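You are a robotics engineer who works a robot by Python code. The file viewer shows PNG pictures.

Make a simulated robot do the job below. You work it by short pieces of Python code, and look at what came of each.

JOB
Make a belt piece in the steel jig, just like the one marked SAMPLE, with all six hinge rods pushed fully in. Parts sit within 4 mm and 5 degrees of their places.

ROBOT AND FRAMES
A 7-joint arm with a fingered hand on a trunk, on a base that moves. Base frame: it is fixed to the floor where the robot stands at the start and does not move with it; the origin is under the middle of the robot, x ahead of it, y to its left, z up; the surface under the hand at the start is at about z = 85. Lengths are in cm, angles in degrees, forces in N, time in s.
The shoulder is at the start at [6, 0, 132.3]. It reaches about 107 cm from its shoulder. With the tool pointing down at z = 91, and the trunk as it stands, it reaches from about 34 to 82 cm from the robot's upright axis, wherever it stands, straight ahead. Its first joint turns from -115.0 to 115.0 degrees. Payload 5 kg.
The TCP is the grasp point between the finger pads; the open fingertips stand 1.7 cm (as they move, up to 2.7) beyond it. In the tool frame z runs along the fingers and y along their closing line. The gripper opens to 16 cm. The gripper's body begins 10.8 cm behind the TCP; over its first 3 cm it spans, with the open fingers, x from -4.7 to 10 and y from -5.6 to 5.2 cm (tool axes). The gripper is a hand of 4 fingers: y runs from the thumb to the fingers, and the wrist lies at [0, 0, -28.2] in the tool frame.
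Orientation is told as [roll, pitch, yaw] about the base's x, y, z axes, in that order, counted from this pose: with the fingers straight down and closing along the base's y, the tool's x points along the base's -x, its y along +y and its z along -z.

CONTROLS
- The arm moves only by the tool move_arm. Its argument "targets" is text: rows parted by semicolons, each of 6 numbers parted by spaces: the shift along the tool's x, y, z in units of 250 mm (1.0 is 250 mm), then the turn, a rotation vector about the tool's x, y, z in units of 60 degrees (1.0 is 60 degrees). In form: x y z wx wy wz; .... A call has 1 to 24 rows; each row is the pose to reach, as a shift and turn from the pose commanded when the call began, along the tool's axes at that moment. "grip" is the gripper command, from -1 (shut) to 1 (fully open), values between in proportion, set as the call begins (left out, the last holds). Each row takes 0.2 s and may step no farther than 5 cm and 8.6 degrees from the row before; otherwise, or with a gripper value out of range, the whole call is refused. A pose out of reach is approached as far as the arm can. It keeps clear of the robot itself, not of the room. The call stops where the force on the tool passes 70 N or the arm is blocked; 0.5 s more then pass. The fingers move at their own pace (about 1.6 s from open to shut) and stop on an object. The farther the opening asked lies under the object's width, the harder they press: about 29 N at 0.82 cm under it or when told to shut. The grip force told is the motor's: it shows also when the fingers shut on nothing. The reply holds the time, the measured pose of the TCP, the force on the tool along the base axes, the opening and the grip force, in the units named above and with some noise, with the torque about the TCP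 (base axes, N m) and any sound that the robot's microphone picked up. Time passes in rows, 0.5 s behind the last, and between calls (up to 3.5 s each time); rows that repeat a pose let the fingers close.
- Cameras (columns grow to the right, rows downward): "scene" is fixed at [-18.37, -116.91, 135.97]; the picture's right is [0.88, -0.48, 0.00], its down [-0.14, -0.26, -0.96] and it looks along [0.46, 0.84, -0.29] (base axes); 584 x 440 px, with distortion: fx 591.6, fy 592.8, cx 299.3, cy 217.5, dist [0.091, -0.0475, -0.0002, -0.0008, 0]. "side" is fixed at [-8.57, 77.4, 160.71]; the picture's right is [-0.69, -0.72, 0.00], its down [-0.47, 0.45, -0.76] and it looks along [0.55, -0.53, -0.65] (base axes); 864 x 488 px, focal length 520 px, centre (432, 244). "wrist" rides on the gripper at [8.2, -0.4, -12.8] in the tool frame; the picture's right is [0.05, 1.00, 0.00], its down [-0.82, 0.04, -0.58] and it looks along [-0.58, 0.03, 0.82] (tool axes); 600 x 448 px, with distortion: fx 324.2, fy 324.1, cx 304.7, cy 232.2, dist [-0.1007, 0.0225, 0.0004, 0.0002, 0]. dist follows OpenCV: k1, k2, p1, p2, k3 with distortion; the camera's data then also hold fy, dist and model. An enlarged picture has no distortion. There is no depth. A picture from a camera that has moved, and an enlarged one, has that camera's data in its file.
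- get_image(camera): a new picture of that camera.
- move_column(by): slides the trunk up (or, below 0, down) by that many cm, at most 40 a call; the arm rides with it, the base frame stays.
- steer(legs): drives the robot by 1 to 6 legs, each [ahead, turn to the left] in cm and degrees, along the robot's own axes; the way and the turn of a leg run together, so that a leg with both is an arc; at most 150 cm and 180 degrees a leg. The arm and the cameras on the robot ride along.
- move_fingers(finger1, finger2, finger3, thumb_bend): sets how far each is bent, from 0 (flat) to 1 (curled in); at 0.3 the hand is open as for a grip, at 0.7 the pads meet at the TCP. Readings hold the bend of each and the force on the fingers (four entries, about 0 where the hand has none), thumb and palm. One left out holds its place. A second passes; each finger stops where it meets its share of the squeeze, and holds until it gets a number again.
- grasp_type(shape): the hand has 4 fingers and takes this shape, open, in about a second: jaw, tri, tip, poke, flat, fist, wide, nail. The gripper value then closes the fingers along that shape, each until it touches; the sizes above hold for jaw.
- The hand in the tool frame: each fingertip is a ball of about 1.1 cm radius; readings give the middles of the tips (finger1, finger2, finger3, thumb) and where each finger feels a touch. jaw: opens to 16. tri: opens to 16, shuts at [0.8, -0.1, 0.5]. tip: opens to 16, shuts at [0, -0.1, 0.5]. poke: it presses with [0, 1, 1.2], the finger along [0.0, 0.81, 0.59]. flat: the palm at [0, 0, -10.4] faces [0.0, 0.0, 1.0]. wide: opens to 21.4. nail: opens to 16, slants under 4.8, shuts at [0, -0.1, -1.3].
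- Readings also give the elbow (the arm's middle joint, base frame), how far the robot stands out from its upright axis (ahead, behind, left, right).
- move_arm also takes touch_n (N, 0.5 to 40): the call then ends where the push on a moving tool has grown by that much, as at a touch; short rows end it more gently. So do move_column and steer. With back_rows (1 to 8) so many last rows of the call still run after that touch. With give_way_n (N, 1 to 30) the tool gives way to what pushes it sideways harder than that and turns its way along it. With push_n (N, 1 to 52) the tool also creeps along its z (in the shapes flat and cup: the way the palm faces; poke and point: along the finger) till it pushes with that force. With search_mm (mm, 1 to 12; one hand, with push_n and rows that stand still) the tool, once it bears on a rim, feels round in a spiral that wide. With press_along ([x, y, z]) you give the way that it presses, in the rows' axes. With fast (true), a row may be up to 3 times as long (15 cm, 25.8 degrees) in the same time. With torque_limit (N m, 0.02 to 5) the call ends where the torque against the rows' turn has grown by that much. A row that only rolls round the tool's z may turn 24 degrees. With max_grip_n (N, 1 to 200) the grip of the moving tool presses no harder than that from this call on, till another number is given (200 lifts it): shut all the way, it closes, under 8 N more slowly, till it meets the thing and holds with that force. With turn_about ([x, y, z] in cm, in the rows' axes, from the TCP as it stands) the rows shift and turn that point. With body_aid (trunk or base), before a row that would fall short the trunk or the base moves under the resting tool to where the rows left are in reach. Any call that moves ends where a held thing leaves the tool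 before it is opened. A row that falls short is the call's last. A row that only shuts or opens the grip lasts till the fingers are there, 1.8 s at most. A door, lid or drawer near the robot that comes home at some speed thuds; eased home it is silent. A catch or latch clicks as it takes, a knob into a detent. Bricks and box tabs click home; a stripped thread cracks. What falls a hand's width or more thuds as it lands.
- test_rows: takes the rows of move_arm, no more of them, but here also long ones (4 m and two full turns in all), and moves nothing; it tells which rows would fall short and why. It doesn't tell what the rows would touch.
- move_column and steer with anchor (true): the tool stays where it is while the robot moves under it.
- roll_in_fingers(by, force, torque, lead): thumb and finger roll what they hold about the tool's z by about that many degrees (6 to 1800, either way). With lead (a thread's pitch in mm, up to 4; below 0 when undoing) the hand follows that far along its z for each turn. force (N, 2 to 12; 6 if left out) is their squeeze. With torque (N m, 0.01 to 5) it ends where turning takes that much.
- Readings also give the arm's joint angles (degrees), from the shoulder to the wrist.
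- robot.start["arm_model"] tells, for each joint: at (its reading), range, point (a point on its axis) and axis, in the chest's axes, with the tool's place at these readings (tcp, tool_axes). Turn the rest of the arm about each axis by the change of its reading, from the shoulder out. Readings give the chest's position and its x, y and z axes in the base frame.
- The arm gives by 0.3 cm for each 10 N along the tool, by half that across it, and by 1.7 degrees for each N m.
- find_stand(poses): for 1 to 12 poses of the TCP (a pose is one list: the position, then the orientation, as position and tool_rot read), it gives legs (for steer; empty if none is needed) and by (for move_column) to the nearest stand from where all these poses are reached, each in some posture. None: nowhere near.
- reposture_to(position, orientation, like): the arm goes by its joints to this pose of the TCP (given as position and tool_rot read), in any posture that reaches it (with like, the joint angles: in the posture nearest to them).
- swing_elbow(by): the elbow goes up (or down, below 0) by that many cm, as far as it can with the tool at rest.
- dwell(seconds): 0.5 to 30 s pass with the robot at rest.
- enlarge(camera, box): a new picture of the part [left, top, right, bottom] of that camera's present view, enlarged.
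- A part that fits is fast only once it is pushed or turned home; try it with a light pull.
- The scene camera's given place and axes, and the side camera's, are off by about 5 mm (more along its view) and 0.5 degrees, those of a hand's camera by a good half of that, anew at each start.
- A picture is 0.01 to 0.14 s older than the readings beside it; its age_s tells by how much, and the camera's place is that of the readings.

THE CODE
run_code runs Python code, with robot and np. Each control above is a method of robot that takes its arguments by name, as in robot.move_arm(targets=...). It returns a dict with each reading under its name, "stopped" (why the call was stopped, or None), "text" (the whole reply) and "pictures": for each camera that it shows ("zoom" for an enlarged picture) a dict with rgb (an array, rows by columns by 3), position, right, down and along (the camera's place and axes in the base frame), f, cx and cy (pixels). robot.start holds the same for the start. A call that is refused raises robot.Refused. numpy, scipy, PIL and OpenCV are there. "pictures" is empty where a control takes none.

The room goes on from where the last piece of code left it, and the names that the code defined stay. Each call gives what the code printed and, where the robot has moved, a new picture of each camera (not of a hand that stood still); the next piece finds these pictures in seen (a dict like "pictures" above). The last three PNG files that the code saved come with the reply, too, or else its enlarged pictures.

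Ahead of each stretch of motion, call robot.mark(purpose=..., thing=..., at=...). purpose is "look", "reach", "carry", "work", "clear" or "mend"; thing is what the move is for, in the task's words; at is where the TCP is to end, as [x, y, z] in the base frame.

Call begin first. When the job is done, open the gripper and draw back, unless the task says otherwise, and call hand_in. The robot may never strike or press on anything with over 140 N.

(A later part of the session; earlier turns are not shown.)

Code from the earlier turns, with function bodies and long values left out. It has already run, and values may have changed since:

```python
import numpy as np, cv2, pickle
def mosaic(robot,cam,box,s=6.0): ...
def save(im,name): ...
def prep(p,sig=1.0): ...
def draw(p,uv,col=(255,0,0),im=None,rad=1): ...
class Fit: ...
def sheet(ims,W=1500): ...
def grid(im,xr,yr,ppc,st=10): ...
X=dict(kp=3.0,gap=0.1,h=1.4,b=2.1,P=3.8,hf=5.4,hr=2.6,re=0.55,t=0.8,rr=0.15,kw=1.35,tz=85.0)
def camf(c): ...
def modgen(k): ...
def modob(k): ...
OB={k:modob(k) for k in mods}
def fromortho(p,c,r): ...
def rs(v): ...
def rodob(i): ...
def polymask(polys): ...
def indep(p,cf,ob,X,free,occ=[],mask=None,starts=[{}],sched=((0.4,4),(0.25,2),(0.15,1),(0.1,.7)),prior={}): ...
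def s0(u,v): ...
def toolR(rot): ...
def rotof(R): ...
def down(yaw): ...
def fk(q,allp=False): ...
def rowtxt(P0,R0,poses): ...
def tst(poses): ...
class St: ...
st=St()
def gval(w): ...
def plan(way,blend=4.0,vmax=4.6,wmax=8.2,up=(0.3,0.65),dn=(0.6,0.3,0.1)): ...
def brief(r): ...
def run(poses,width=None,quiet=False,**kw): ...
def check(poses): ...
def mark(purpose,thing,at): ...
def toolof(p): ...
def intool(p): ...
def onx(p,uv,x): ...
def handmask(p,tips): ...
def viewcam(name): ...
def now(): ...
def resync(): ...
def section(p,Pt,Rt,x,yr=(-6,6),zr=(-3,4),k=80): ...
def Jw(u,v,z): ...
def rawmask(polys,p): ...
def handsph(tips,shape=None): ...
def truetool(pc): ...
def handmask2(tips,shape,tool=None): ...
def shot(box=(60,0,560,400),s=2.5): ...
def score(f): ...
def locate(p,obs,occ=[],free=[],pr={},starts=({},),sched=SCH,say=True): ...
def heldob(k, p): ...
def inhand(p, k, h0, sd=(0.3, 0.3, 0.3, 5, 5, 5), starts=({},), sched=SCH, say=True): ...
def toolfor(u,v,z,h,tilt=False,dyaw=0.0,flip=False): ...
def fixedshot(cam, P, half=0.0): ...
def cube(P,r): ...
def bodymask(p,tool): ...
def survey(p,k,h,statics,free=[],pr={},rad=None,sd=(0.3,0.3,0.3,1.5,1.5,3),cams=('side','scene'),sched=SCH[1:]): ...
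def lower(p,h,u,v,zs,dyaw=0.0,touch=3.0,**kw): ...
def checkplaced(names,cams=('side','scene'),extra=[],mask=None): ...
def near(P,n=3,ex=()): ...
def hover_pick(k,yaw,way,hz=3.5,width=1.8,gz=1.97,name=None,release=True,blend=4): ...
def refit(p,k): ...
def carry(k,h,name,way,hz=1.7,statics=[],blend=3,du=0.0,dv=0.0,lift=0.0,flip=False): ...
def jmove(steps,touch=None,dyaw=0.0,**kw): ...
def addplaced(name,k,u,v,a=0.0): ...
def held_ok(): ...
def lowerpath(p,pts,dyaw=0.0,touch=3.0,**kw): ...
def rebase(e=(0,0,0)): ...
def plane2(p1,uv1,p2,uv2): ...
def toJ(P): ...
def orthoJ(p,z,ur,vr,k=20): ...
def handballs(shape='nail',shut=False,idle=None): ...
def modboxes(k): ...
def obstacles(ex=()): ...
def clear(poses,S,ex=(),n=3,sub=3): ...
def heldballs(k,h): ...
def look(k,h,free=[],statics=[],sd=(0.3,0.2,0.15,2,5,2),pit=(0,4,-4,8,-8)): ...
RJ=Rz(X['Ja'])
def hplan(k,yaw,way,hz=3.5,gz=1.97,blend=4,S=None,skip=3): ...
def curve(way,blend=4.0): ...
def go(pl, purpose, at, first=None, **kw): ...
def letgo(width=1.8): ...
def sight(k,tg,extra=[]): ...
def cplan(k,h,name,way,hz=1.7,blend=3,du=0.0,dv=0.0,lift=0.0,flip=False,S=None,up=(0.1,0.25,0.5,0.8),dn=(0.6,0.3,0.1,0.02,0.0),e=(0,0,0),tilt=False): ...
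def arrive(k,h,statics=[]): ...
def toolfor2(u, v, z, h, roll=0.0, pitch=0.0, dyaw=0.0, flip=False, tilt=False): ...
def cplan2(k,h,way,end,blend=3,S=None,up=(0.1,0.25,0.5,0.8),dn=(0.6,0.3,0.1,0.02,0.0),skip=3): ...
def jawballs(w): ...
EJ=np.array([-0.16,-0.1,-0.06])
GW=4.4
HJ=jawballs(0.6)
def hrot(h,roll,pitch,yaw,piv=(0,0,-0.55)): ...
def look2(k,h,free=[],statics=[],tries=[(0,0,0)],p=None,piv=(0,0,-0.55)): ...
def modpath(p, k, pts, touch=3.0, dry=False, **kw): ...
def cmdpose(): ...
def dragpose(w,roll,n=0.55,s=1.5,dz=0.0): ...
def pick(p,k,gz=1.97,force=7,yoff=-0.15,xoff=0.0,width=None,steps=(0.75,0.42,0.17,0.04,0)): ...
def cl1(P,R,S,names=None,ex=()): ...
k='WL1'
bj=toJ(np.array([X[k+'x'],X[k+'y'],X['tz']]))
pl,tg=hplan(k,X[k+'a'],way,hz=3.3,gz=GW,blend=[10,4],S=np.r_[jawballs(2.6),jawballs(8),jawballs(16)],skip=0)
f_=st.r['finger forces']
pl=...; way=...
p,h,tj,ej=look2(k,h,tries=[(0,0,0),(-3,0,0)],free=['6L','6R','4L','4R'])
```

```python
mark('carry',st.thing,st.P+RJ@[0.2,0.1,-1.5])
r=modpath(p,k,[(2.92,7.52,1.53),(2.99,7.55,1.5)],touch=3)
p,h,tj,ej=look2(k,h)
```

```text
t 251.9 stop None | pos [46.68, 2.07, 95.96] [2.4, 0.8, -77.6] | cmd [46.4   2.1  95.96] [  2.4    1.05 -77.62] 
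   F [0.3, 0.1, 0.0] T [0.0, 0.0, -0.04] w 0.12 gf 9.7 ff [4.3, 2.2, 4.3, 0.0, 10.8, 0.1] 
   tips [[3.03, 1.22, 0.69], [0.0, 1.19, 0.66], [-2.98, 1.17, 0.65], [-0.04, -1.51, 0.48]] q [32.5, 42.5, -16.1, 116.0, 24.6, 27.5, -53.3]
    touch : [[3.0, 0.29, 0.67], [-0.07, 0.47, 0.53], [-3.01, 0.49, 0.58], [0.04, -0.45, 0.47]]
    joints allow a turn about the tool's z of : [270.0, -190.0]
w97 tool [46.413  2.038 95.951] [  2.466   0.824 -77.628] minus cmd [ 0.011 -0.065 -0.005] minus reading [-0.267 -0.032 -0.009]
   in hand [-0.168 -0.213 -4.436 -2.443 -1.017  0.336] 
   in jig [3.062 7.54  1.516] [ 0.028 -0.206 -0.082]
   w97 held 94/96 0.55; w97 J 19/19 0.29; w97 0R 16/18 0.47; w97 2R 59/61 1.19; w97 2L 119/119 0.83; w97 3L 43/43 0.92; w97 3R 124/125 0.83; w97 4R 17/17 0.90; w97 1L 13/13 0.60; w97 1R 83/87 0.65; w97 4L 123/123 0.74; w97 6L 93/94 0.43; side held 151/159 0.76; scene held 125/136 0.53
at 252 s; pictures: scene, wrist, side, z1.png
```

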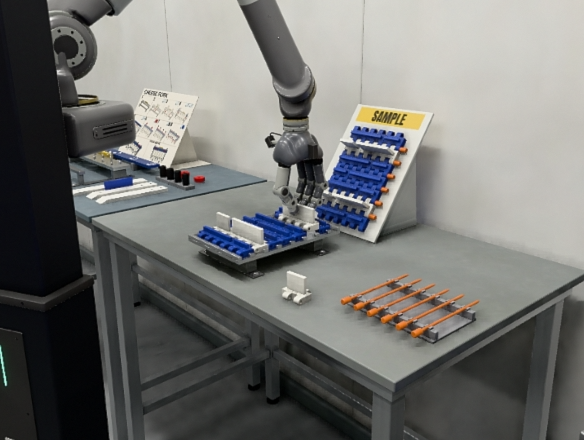

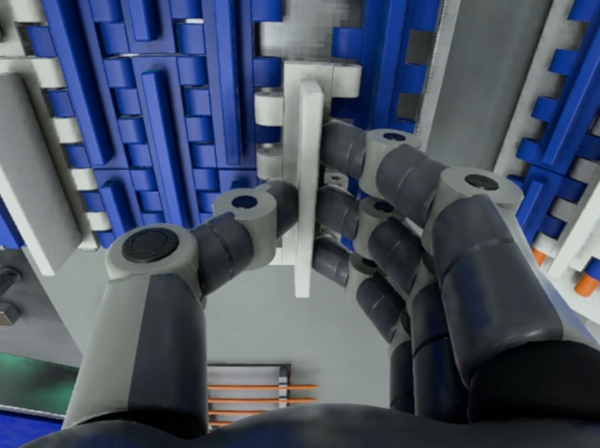

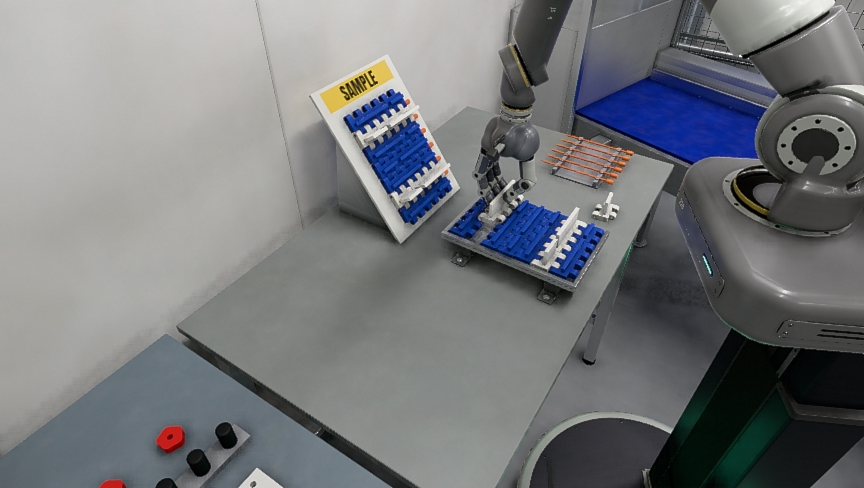

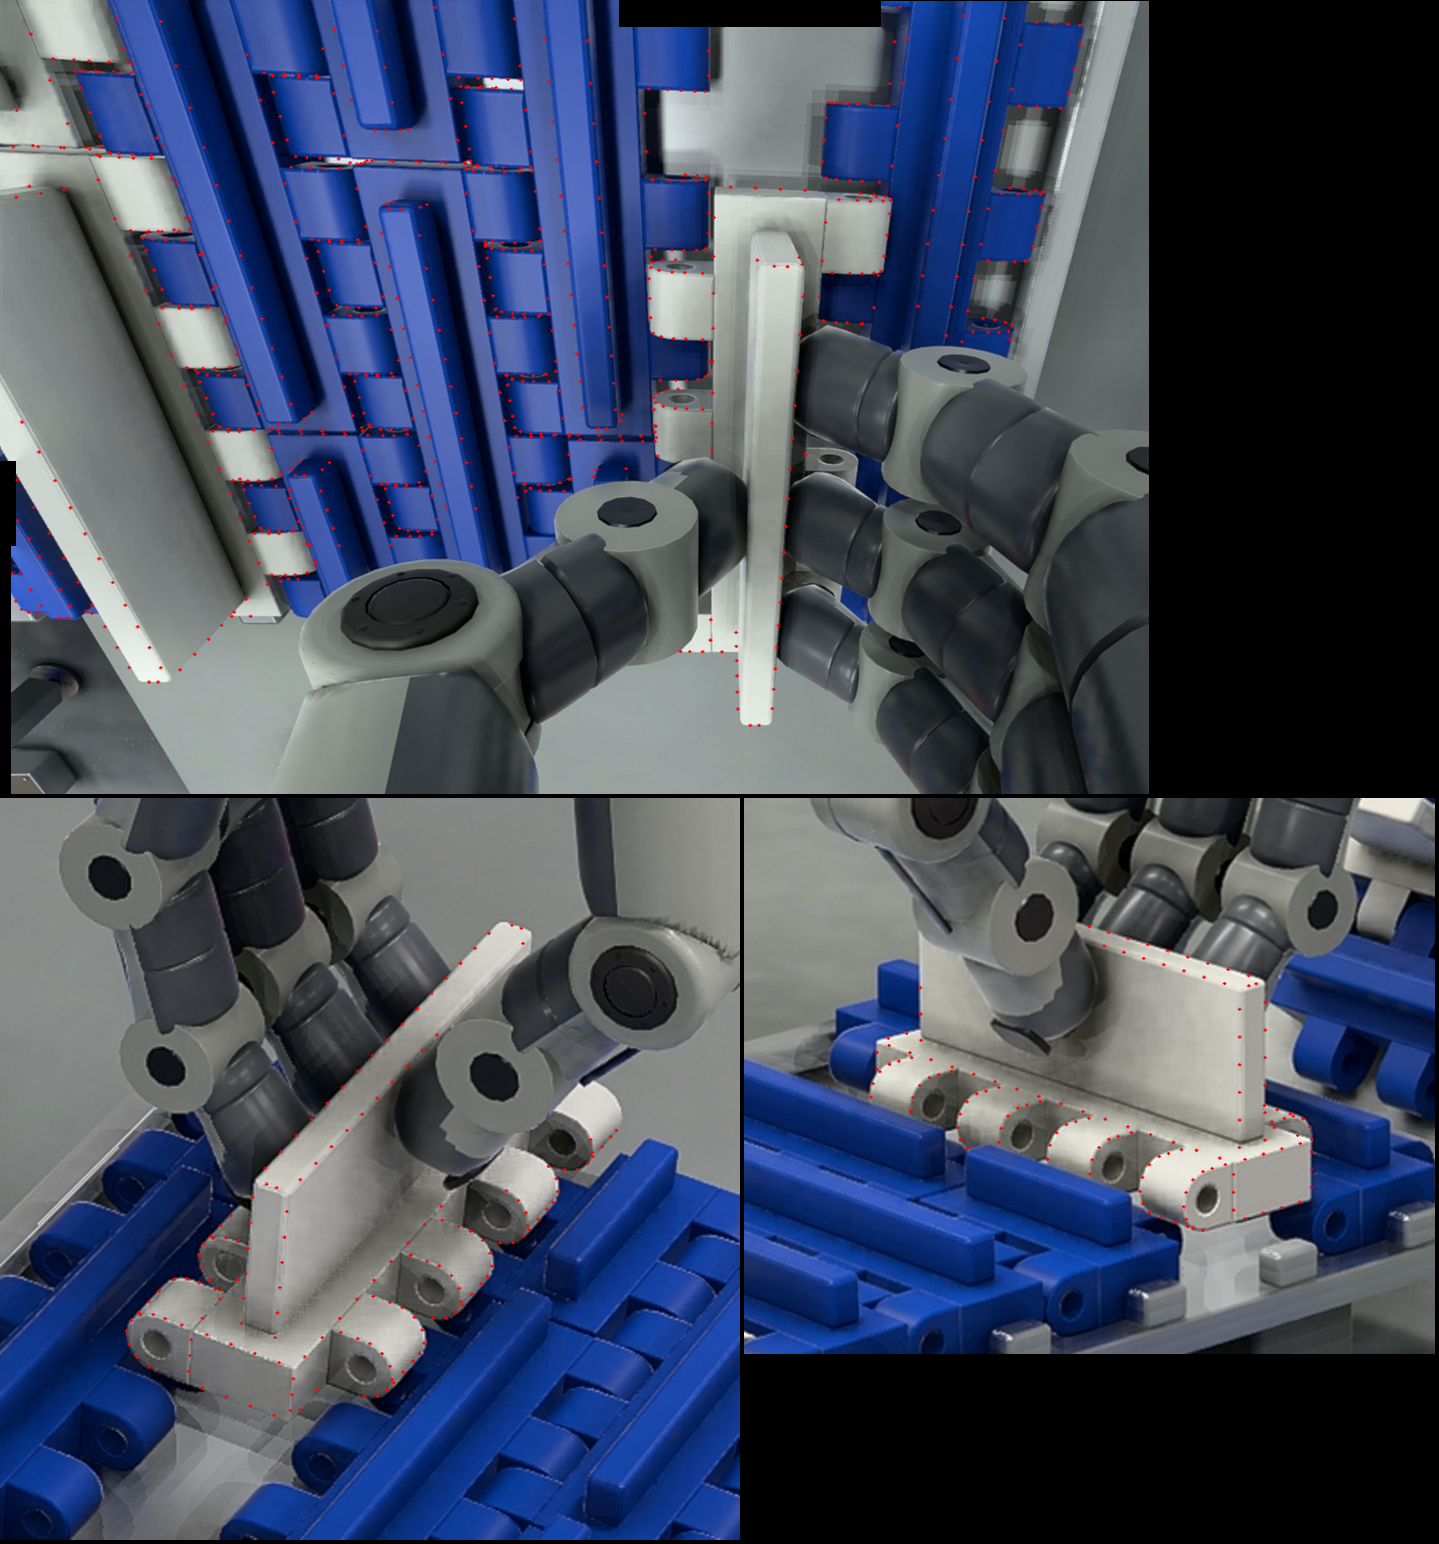

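```python
r=modpath(p,k,[(3.01,7.54,1.42),(3.0,7.55,1.15),(3.0,7.55,0.75),(3.06,7.55,0.35),(3.12,7.55,0.1)],touch=3)
p,h,tj,ej=look2(k,h,tries=[(0,0,0),(0,3,0),(0,-3,0),(3,0,0),(-3,0,0)],free=['6L','6R','4L','4R'])
```

```text
t 253.5 stop stopped in row 5: the force on the tool changed by as much as was asked; the commanded pose now lies on the row's line, as far along as the tool got | pos [46.77, 2.26, 95.07] [2.4, 0.7, -77.6] | cmd [46.77  2.26 95.07] [  2.4   0.7 -77.6] 
   F [0.0, 0.1, 0.8] T [-0.06, 0.04, 0.03] w 0.19 gf 10.1 ff [4.4, 1.8, 5.4, 0.0, 11.6, 0.0] 
   tips [[3.03, 1.22, 0.69], [0.03, 1.33, 0.61], [-3.09, 1.19, 0.45], [-0.04, -1.51, 0.48]] q [33.0, 43.7, -15.3, 115.6, 25.3, 26.4, -53.4]
    touch : [[3.04, 0.4, 0.72], [-0.02, 0.4, 0.55], [-2.96, 0.45, 0.48], [-0.04, -0.34, 0.53]]
    joints allow a turn about the tool's z of : [270.0, -190.0]
    stopped in row 5 : the force on the tool changed by as much as was asked; the commanded pose now lies on the row's line, as far along as the tool got
w98 tool [46.5    2.077 95.028] [  2.504   0.68  -77.477] minus cmd [-0.27  -0.183 -0.042] minus reading [-0.27  -0.183 -0.042]
   in hand [-0.009 -0.208 -4.413 -2.178 -3.247 -0.147] 
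   in jig [3.213 7.64  0.614] [ 0.327 -2.558 -0.511]
   w98 held 91/92 0.58; w98 J 16/16 0.55; w98 0R 6/6 0.45; w98 2R 55/55 0.71; w98 2L 119/119 0.73; w98 3L 42/42 0.86; w98 3R 112/112 0.98; w98 4R 12/12 0.97; w98 1L 9/9 0.22; w98 1R 72/75 0.69; w98 4L 132/132 0.86; w98 6L 95/95 0.64; side held 127/131 0.66; side 4R 67/70 0.38; side 6R 11/11 0.53; side 4L 158/160 0.42; side 6L 175/178 0.50; scene held 103/116 0.45; scene 4R 66/68 0.52; scene 6R 50/53 0.69; scene 4L 75/75 0.66; scene 6L 30/31 0.74
    6L du 0.090 dv 0.053 yaw 0.62
    6R du 0.079 dv 0.006 yaw -0.14
    4L du 0.075 dv -0.082 yaw -0.02
    4R du 0.061 dv -0.050 yaw -0.31
at 253 s; pictures: scene, wrist, side
```

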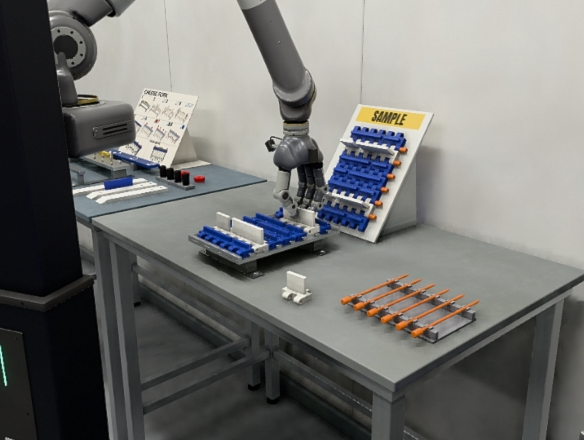

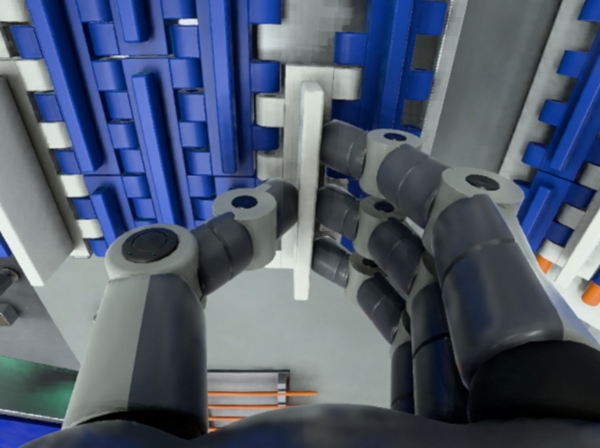

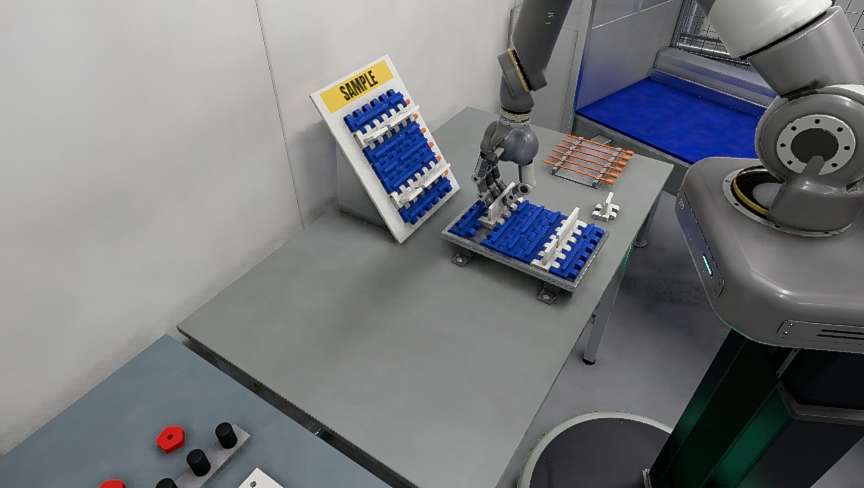

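```python
mark('mend',st.thing,st.P-[0,0,0.5])
r=modpath(p,k,[(3.1,7.62,0.66,0.2,-2.5,-0.4),(2.95,7.6,0.64,0.1,-2.2,-0.2),(2.94,7.58,0.48,0,-1.1,-0.1),(2.99,7.57,0.28,0,-0.3,0),(3.08,7.56,0.1,0,0,0)],touch=3)
p,h,tj,ej=look2(k,h,tries=[(0,0,0),(0,3,0),(0,-3,0)],free=['6L','6R','4L','4R'])
```

```text
t 255.0 stop None | pos [46.6, 2.22, 94.68] [1.9, 3.3, -77.2] | cmd [46.46  2.   94.51] [  2.19   3.24 -76.98] 
   F [-0.3, -0.1, -0.1] T [-0.06, -0.04, 0.02] w 0.15 gf 10.0 ff [4.5, 1.9, 4.5, 0.0, 10.8, 0.1] 
   tips [[3.03, 1.22, 0.69], [0.03, 1.33, 0.61], [-2.99, 1.2, 0.58], [-0.04, -1.51, 0.48]] q [36.2, 44.4, -13.3, 114.4, 25.1, 28.7, -56.2]
    touch : [[3.01, 0.36, 0.66], [-0.02, 0.38, 0.55], [-2.96, 0.34, 0.66], [0.02, -0.33, 0.51]]
    joints allow a turn about the tool's z of : [280.0, -180.0]
w99 tool [46.364  2.011 94.603] [  1.94    3.388 -77.184] minus cmd [-0.097  0.008  0.096] minus reading [-0.236 -0.209 -0.077]
   in hand [-0.052 -0.198 -4.452 -2.22  -2.619  0.219] 
   in jig [2.995 7.46  0.161] [-0.271  0.763  0.201]
   w99 held 89/90 0.56; w99 J 17/17 0.16; w99 0R 5/5 0.30; w99 2R 52/52 0.97; w99 2L 116/116 0.67; w99 3L 41/41 0.71; w99 3R 111/111 1.03; w99 4R 9/9 0.44; w99 1L 10/10 1.02; w99 1R 74/75 0.62; w99 4L 126/127 1.24; w99 6L 102/102 0.68; side held 100/108 0.47; side 4R 63/66 0.43; side 6R 12/12 0.72; side 4L 163/166 0.36; side 6L 175/181 0.63; scene held 85/92 0.68; scene 4R 69/70 0.59; scene 6R 47/55 0.85; scene 4L 73/76 0.68; scene 6L 28/28 1.04
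    6L du -0.046 dv 0.053 yaw -0.24
    6R du 0.030 dv 0.032 yaw -0.29
    4L du -0.051 dv -0.110 yaw 0.22
    4R du -0.041 dv -0.093 yaw -0.10
at 255 s; pictures: scene, wrist, side
```

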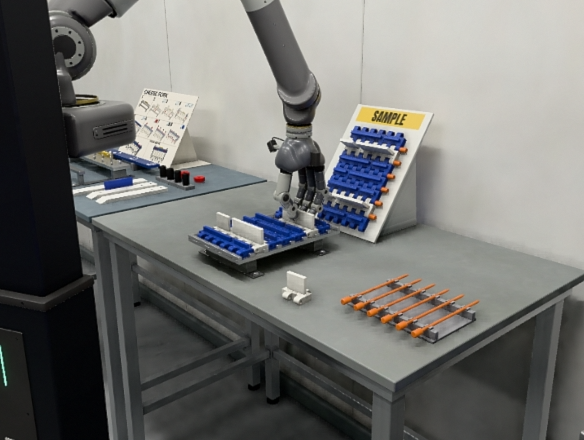

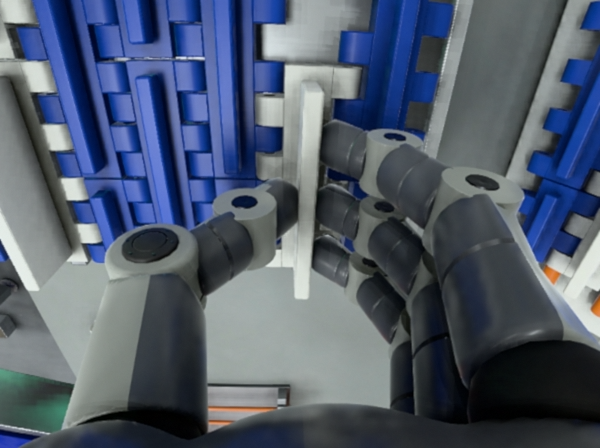

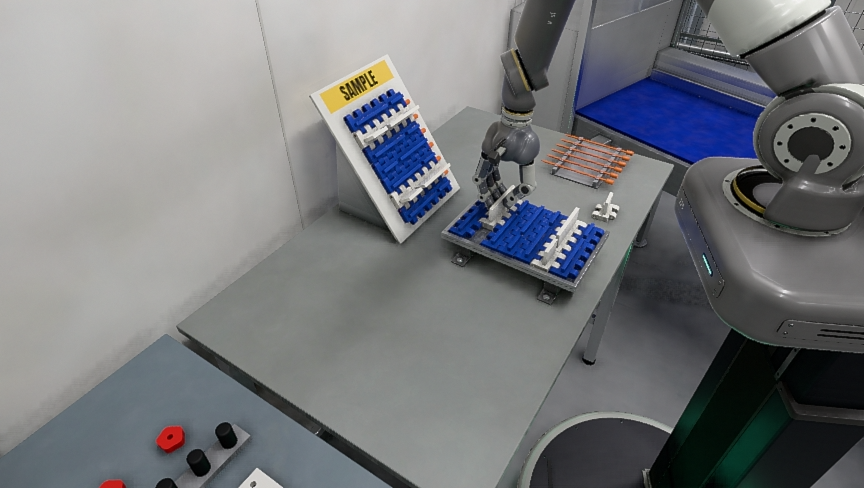

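```python
mark('work',st.thing,st.P-[0,0,0.1])
r=modpath(p,k,[(3.05,7.51,0.13,-0.2,0.4,0.1),(3.1,7.54,0.09,-0.1,0.2,0.1)],touch=3)
p,h,tj,ej=look2(k,h,free=['6L','6R','4L','4R'])
```

```text
t 255.7 stop None | pos [46.63, 2.15, 94.72] [2.2, 2.8, -77.1] | cmd [46.44  1.96 94.54] [  2.11   2.83 -77.28] 
   F [0.4, -0.4, -0.9] T [-0.06, -0.02, -0.03] w 0.15 gf 9.6 ff [4.6, 1.6, 4.6, 0.0, 11.0, 0.1] 
   tips [[3.03, 1.22, 0.69], [0.03, 1.33, 0.61], [-2.99, 1.2, 0.58], [-0.04, -1.51, 0.48]] q [36.1, 44.3, -13.3, 114.6, 25.4, 27.9, -56.0]
    touch : [[2.97, 0.41, 0.61], [-0.03, 0.43, 0.59], [-2.99, 0.35, 0.63], [0.0, -0.42, 0.51]]
    joints allow a turn about the tool's z of : [280.0, -190.0]
w100 tool [46.459  1.949 94.58 ] [  2.264   2.941 -77.141] minus cmd [ 0.017 -0.016  0.045] minus reading [-0.171 -0.201 -0.14 ]
   in hand [-0.058 -0.217 -4.458 -2.491 -2.462  0.096] 
   in jig [3.103 7.545 0.13 ] [-0.224  0.476  0.112]
   w100 held 88/89 0.58; w100 J 17/17 0.77; w100 0R 3/3 0.18; w100 2R 54/54 1.07; w100 2L 115/115 0.69; w100 3L 40/40 0.76; w100 3R 113/113 0.90; w100 4R 9/9 1.17; w100 1L 9/9 0.86; w100 1R 73/74 0.57; w100 4L 128/128 0.67; w100 6L 99/99 0.46; side held 94/104 0.47; side 4R 63/65 0.40; side 6R 11/11 0.55; side 4L 167/167 0.40; side 6L 176/180 0.55; scene held 81/89 0.63; scene 4R 70/71 0.57; scene 6R 52/53 0.66; scene 4L 75/75 0.56; scene 6L 29/29 0.79
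    6L du -0.010 dv 0.052 yaw -0.02
    6R du 0.016 dv 0.023 yaw -0.43
    4L du -0.012 dv -0.093 yaw 0.02
    4R du -0.031 dv -0.061 yaw -0.20
at 256 s; pictures: scene, wrist, side
```

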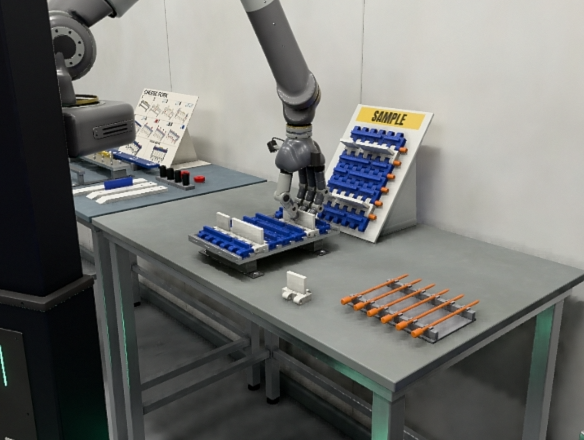

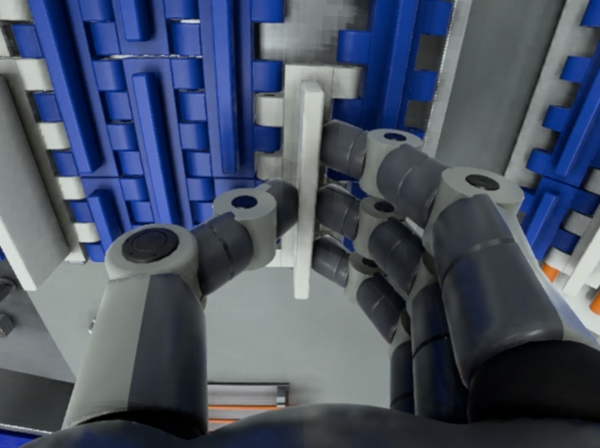

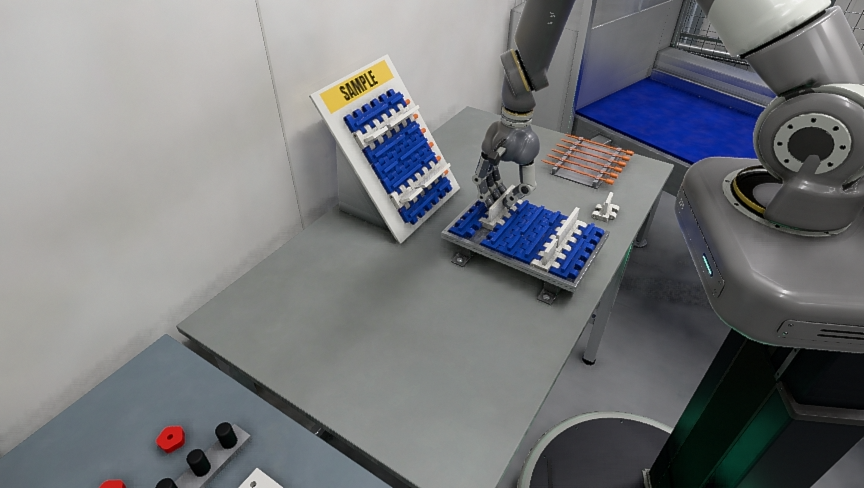

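```python
addplaced('5R','WL1',tj[0],tj[1],ej[2]); rebase(EJ); P0,R0=st.P.copy(),st.R.copy()
c1=clear([(P0,R0),(P0+[0,0,3],R0)],jawballs(1.9),('5R',))
mark('clear',st.thing,P0+[0,0,5])
r=run([(P0,R0),(P0+[0,0,0.6],R0),(P0+[0,0,2],R0),(P0+RJ@[0.4,-0.3,3.9],toolR([1.5,2,-77])),(P0+RJ@[1.8,-1.5,5.1],toolR([0.5,0.7,-76])),(P0+RJ@[2.6,-2.2,5.4],toolR([0,0,-76]))],width=1.9,quiet=True); print(r['stopped'])
k='WS2'; st.thing='short white module'; tg=np.array([X[k+'x'],X[k+'y'],X['tz']+GW]); mark('reach',st.thing,tg)
r=robot.grasp_type(shape='tip'); st.r=r; print(r['fingertips'])
def tipballs(w,idle=[(12.45,-1.5),(11.7,-0.8),(11,-0.25),(10.3,0.1),(9.5,0.45)]):
    J=jawballs(w); keep=(np.abs(J[:,0])<1.0)|(J[:,2]<-11); N=handballs(idle=idle); return np.r_[J[keep],N[(np.abs(N[:,0])>2.2)&(N[:,2]>-11)]]
bj=toJ(tg); way=[(Jw(bj[0]-2,bj[1]+2,9.5),down(-73))]
pl,tg=hplan(k,X[k+'a'],way,hz=3.3,gz=GW,blend=[5],S=np.r_[tipballs(2.5),tipballs(9)],skip=0)
```

```text
clearance: 4R 0.63 (row 0.0, at [ 0.  -2.2  0.6]); 6R 0.71 (row 0.0, at [-3.   2.   0.8]); 4L 0.84 (row 0.0, at [ 0.  -2.2  0.6])
None
[[3.0, 11.48, -0.74], [-0.05, 8.84, 0.61], [-3.03, 11.48, -0.7], [-0.04, -8.75, 0.56]]
   clearance: WS2 1.58 (row 10.0, at [0.  2.4 0.9]); 5R 2.37 (row 1.3, at [0.  5.6 1.5]); 1R 3.67 (row 2.0, at [ 0.  -5.8  1.3]); 2R 4.88 (row 1.3, at [ 0.  -5.8  1.3])
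   clearance: table 1.80 (row 1.0, at [0.  5.6 1.5]); rack 6.11 (row 1.0, at [-3.   9.5  0.4]); plate 7.76 (row 1.0, at [ 3.6  9.  -2.2]); lug 7.83 (row 1.0, at [ 3.6  9.9 -2.9])
12
every row is in reach
fingertips at the last pose, as now bent (base frame): [[43.2, -14.7, 93.4], [41.7, -18.4, 92.0], [45.1, -20.4, 93.3], [24.8, -23.8, 92.1]]
at 259 s; pictures: scene, wrist, side
```

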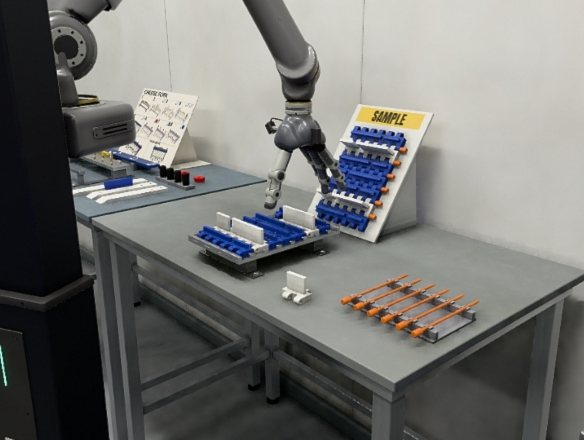

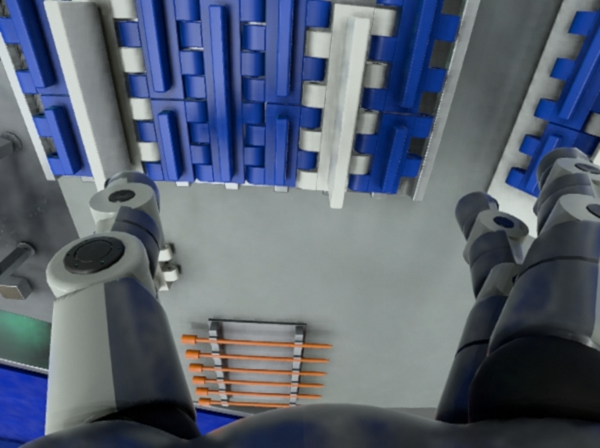

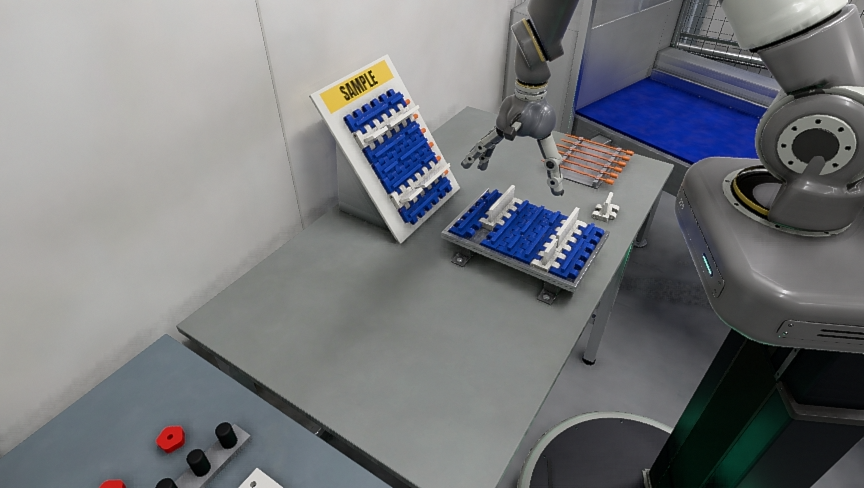

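```python
r=go(pl,'reach',tg,width=2.5); p=sight(k,tg,[OB['R%d'%i] for i in range(6)])
checkplaced(['4L','4R','5R','6L','6R']);
q=mosaic(robot,'wrist',(330,230,470,400),5); save(q['rgb'],'z3.png')
```

```text
t 262.0 stop None | pos [33.09, -21.09, 92.77] [-0.2, 0.1, -72.1] | cmd [ 33.05 -21.22  92.76] [  0.     0.   -72.03] 
   F [-0.6, 0.0, 0.0] T [0.0, 0.04, 0.01] w 2.52 gf 0.0 ff [0.0, 0.1, 0.0, 0.0, 0.0, 0.0] 
   tips [[3.01, 12.46, -1.42], [0.02, 2.25, 0.65], [-3.02, 12.01, -1.09], [0.05, -2.61, 0.45]] q [68.5, 44.8, -11.6, 119.2, 20.9, 21.5, -85.8]
    joints allow a turn about the tool's z of : [310.0, -160.0]
w101 tool [ 32.862 -21.253  92.611] [ -0.068   0.317 -72.121] | minus cmd [-0.186 -0.034 -0.144] [-0.068  0.317 -0.092] | minus reading [-0.228 -0.163 -0.159]
   WS2 115/116 0.38; R0 47/49 0.19; R1 52/54 0.19; R2 57/58 0.14; R3 62/62 0.12; R4 66/66 0.22; R5 10/10 0.05
  placed 4L du 0.009 dv -0.099 yaw 0.02 ['169/172 0.36', '43/75 0.56']
  placed 4R du -0.046 dv -0.062 yaw -0.49 ['79/80 0.43', '67/71 0.57']
  placed 5R du 0.126 dv -0.046 yaw -0.07 ['134/139 0.47', '38/110 1.23']
  placed 6L du 0.015 dv 0.055 yaw -0.00 ['192/195 0.42', '8/37 1.08']
  placed 6R du 0.040 dv 0.033 yaw -0.60 ['81/82 0.42', '20/57 1.07']
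at 262 s; pictures: scene, wrist, side, z1.png, z2.png, z3.png
```

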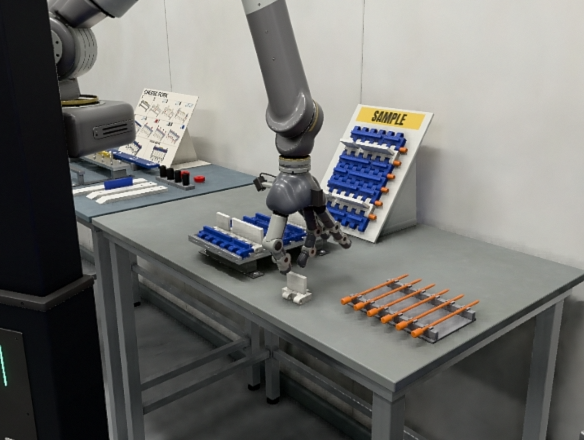

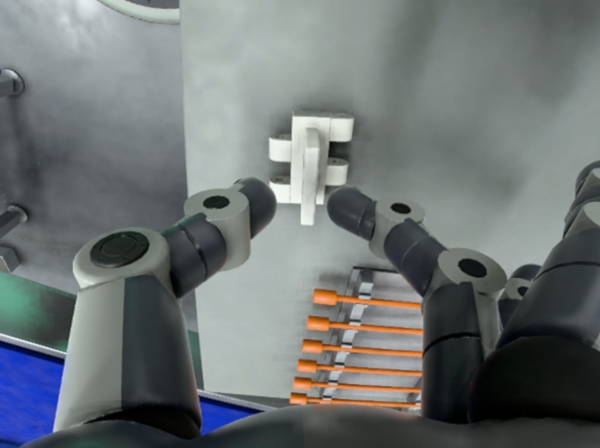

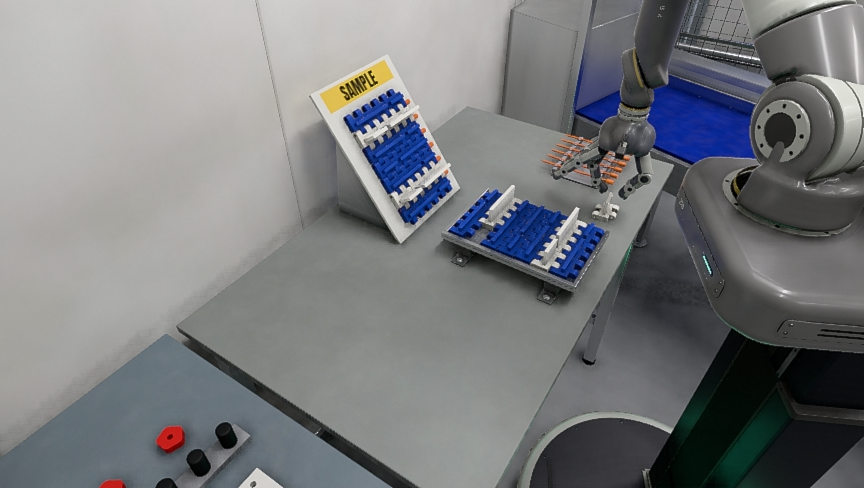

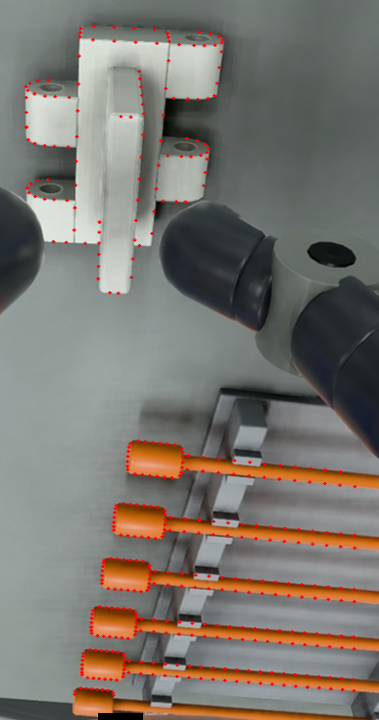

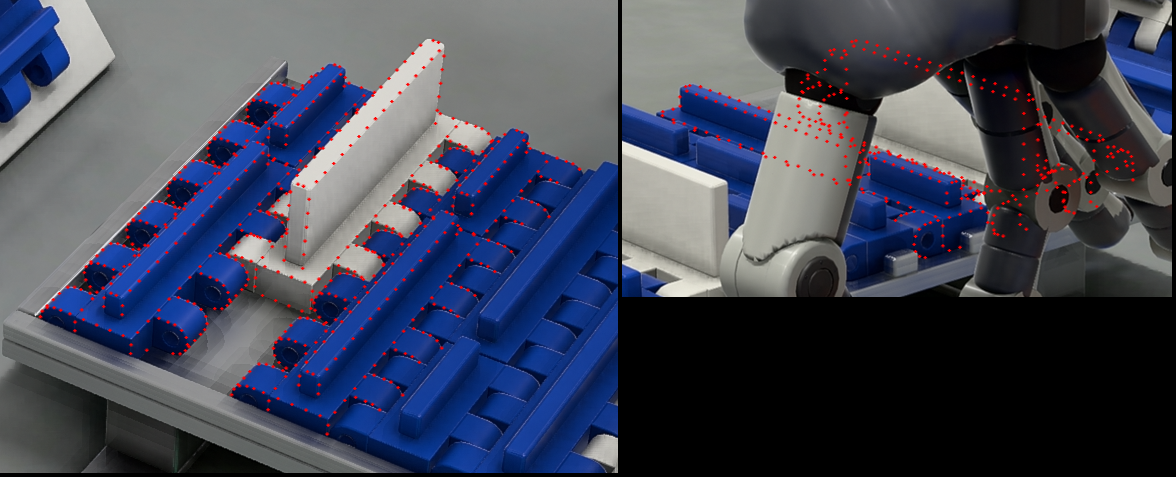

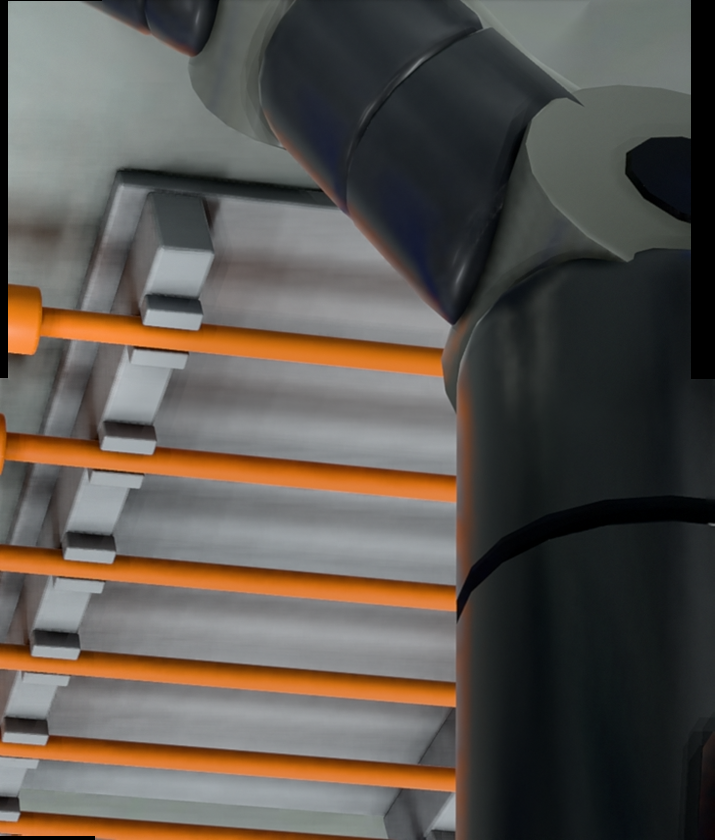

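```python
X['4Ru'],X['4Rv'],X['4Ra']=5.97,3.74,-0.3
h=pick(p,k,gz=GW+0.05,force=9,yoff=-0.08,xoff=-0.15)
f_=st.r['finger forces']
if f_[4]>3 and f_[1]>3:
    rebase(EJ); P0=st.P.copy(); h1=hrot(h,-3.3,0,0)
    Ph,Rh_=toolfor2(-6.1,7.58,1.95,h1,tilt=True)
    way=[(P0+[0,0,12.5],st.R),(Jw(0,1.5,13.5),down(-76)),(Ph+RJ@[-0.8,-0.3,6.0],Rh_)]
    pl,ok=cplan2(k,h,way,(Ph,Rh_),blend=[6,5,2.5],S=tipballs(0.6)); print(ok)
```

```text
w101 tool [ 32.873 -21.231  92.627] [ -0.077   0.329 -72.159] | minus cmd [-0.176 -0.013 -0.128] [-0.077  0.329 -0.13 ] | minus reading [-0.217 -0.141 -0.143]
   WS2 115/116 0.46; R0 46/49 0.17; R1 52/54 0.16; R2 57/58 0.11; R3 62/62 0.12; R4 66/66 0.22; R5 10/10 0.06
t 265.3 stop None | pos [33.44, -21.22, 89.58] [0.1, 0.0, -72.1] | cmd [ 33.19 -21.32  89.51] [  0.     0.   -71.87] 
   F [0.0, 0.4, 0.2] T [0.02, -0.01, -0.03] w 0.43 gf 9.4 ff [0.0, 7.8, 0.0, 0.0, 7.7, 0.0] 
   tips [[3.05, 11.12, -0.52], [0.04, 1.18, 0.61], [-3.02, 11.18, -0.48], [0.03, -1.44, 0.39]] q [70.6, 49.2, -8.9, 117.5, 22.8, 17.4, -85.6]
    mean force : [-0.1, 0.23, -0.08]
    touch : [None, [0.08, 0.39, 0.62], None, [-0.02, -0.45, 0.4]]
    joints allow a turn about the tool's z of : [310.0, -160.0]
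w102 in hand [-0.164 -0.098 -4.334 -1.405 -0.003  0.119] sd [0.027 0.017 0.06  0.275 0.445 0.276] 80 / 80 0.59 px
   clearance: 4L 2.39 (row 13.0, at [ 0.  -1.6  0.5]); 5R 2.65 (row 13.0, at [ 0.  -1.6  0.5]); 6L 2.72 (row 13.0, at [0.  1.4 0.7])
   clearance: 5R 2.19 (row 8.0, at [-2.2 -0.1  3.7]); 1R 3.61 (row 3.0, at [ 2.5 -2.   3.7]); 4L 3.90 (row 8.0, at [-2.2 -2.   3.7])
18 rows every row is in reach
True
at 265 s; pictures: scene, wrist, side, z1.png
```

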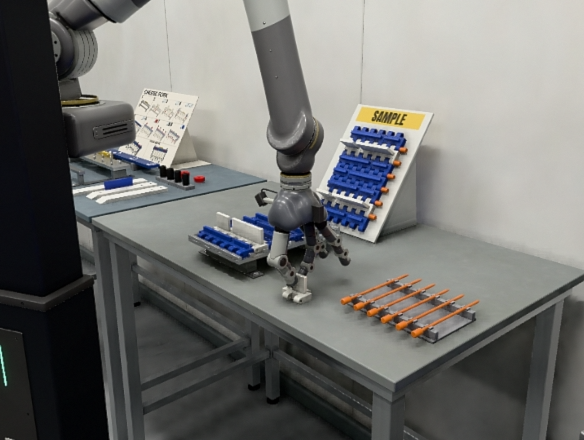

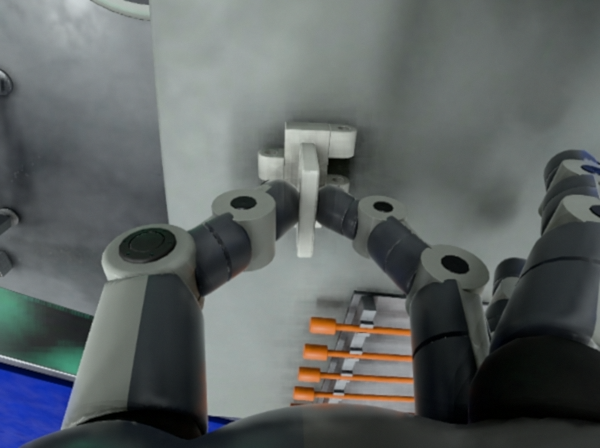

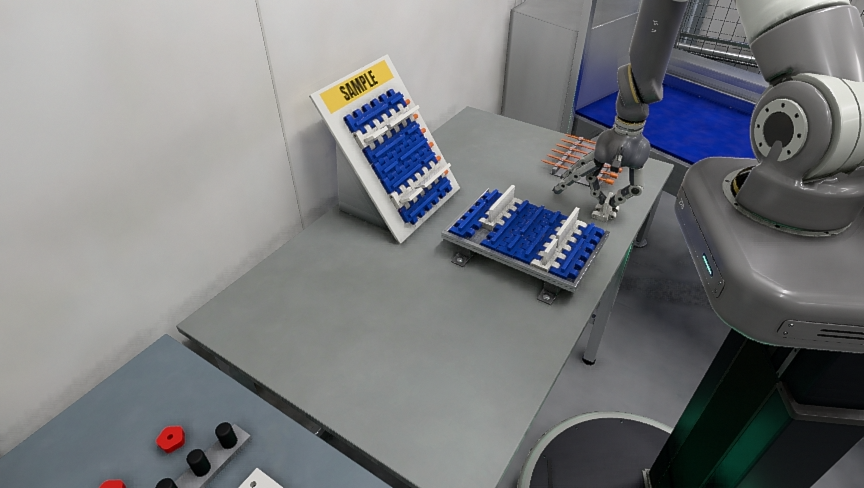

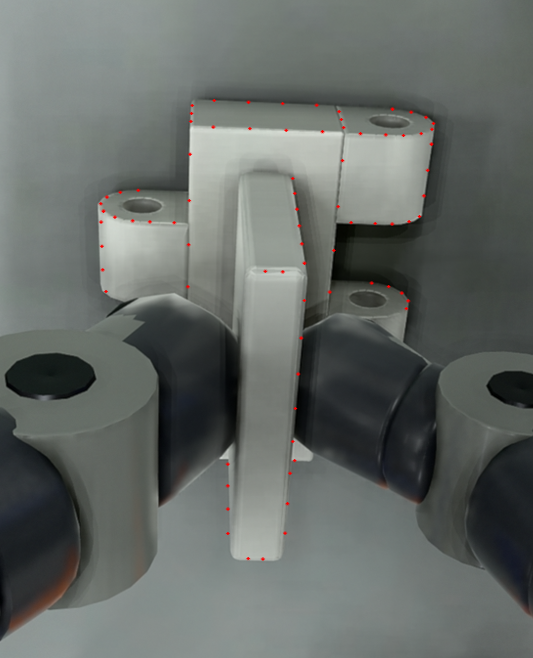

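```python
r=go(pl,'carry',Ph-[0,0,1.9]); p,h,tj,ej=look2(k,h,tries=[(0,0,0),(-3,0,0),(-5,0,0),(-3,0,-3),(-3,0,3)],free=['6L','4L','5R'])
```

```text
t 269.1 stop None | pos [44.58, 11.11, 96.15] [4.4, -0.4, -77.0] | cmd [44.36 11.03 96.28] [  4.71   0.01 -77.37] 
   F [-0.4, -0.5, -0.8] T [0.02, 0.01, 0.0] w 0.38 gf 9.2 ff [0.1, 7.6, 0.0, 0.0, 7.6, 0.0] 
   tips [[2.98, 9.5, 0.38], [0.04, 1.18, 0.61], [-3.01, 9.57, 0.49], [0.03, -1.44, 0.39]] q [23.3, 39.7, -12.9, 121.8, 25.4, 19.6, -40.6]
    touch : [None, [-0.02, 0.44, 0.52], None, [0.03, -0.46, 0.48]]
    joints allow a turn about the tool's z of : [260.0, -210.0]
w103 tool [44.4   11.008 96.075] [  4.439  -0.172 -76.9  ] minus cmd [ 0.044 -0.027 -0.206] minus reading [-0.18  -0.102 -0.075]
   in hand [-0.158 -0.198 -4.346 -2.826  0.583 -0.142] 
   in jig [-6.045  7.715  1.729] [1.613 0.42  0.258]
   w103 held 79/81 0.56; w103 J 127/137 0.64; w103 0R 47/52 0.42; w103 0L 43/44 0.53; w103 2L 112/113 0.96; w103 3L 98/98 0.84; w103 3R 8/9 0.53; w103 4R 61/62 0.61; w103 6R 97/98 0.46; w103 1L 75/76 0.50; w103 1R 50/55 0.62; w103 4L 80/81 0.66; w103 6L 115/116 0.67; w103 5R 101/104 0.47; side held 110/111 0.51; side 4L 138/140 0.36; side 6L 93/95 0.43; side 5R 12/12 0.37; scene held 81/87 0.51; scene 4L 74/75 0.53; scene 6L 9/9 0.98; scene 5R 101/110 0.63
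    6L du 0.007 dv 0.060 yaw 0.03
    4L du -0.002 dv -0.094 yaw -0.03
    5R du 0.139 dv -0.058 yaw 0.03
at 269 s; pictures: scene, wrist, side
```

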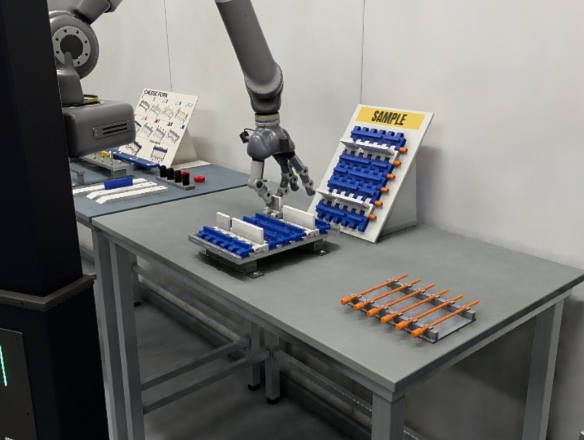

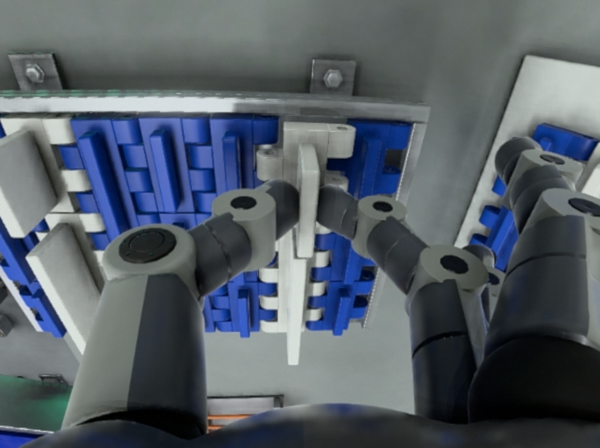

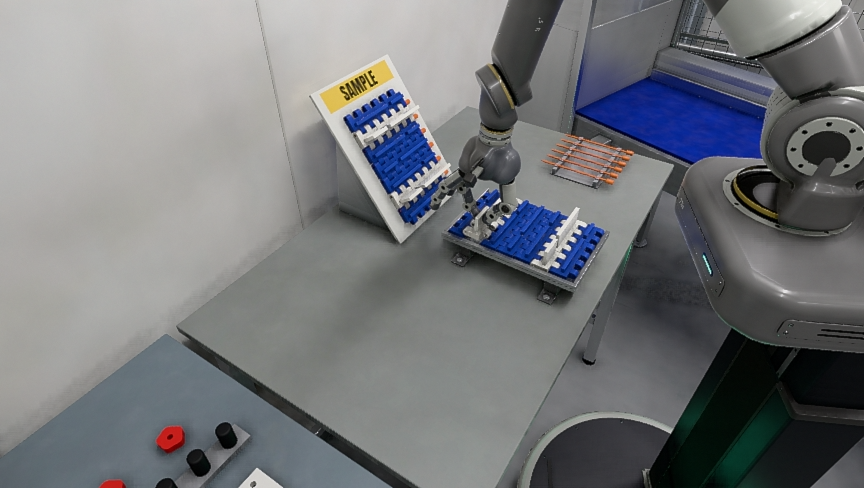

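```python
r=modpath(p,k,[(-6.01,7.64,1.62,0.7,0.2,0.1),(-5.98,7.58,1.5,0,0,0)],touch=3)
p,h,tj,ej=look2(k,h)
```

```text
t 269.9 stop None | pos [44.66, 11.22, 95.97] [2.9, -0.6, -77.4] | cmd [44.39 10.97 95.85] [  2.83  -0.59 -77.14] 
   F [0.3, 0.1, 0.7] T [0.01, 0.01, 0.02] w 0.38 gf 8.9 ff [0.0, 7.5, 0.0, 0.1, 7.6, 0.1] 
   tips [[2.98, 9.5, 0.38], [0.04, 1.18, 0.61], [-3.01, 9.57, 0.49], [0.03, -1.44, 0.39]] q [21.1, 40.6, -15.0, 120.6, 24.0, 22.3, -39.2]
    touch : [None, [-0.04, 0.33, 0.56], None, [0.0, -0.42, 0.34]]
    joints allow a turn about the tool's z of : [260.0, -210.0]
w104 tool [44.426 11.048 95.943] [  3.029  -0.53  -77.429] minus cmd [0.031 0.076 0.095] minus reading [-0.234 -0.172 -0.027]
   in hand [-0.171 -0.202 -4.32  -2.807  0.571 -0.231] 
   in jig [-6.064  7.638  1.621] [ 0.224  0.052 -0.375]
   w104 held 79/81 0.48; w104 J 127/140 0.53; w104 0R 45/48 0.58; w104 0L 44/47 0.55; w104 2L 108/108 1.01; w104 3L 91/91 0.84; w104 3R 14/14 1.07; w104 4R 74/75 0.56; w104 6R 94/96 0.45; w104 1L 79/81 0.51; w104 1R 49/53 0.64; w104 4L 84/84 0.78; w104 6L 113/114 0.80; w104 5R 118/121 0.45; side held 108/112 0.57; scene held 72/76 0.55
at 270 s; pictures: scene, wrist, side, z1.png
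```

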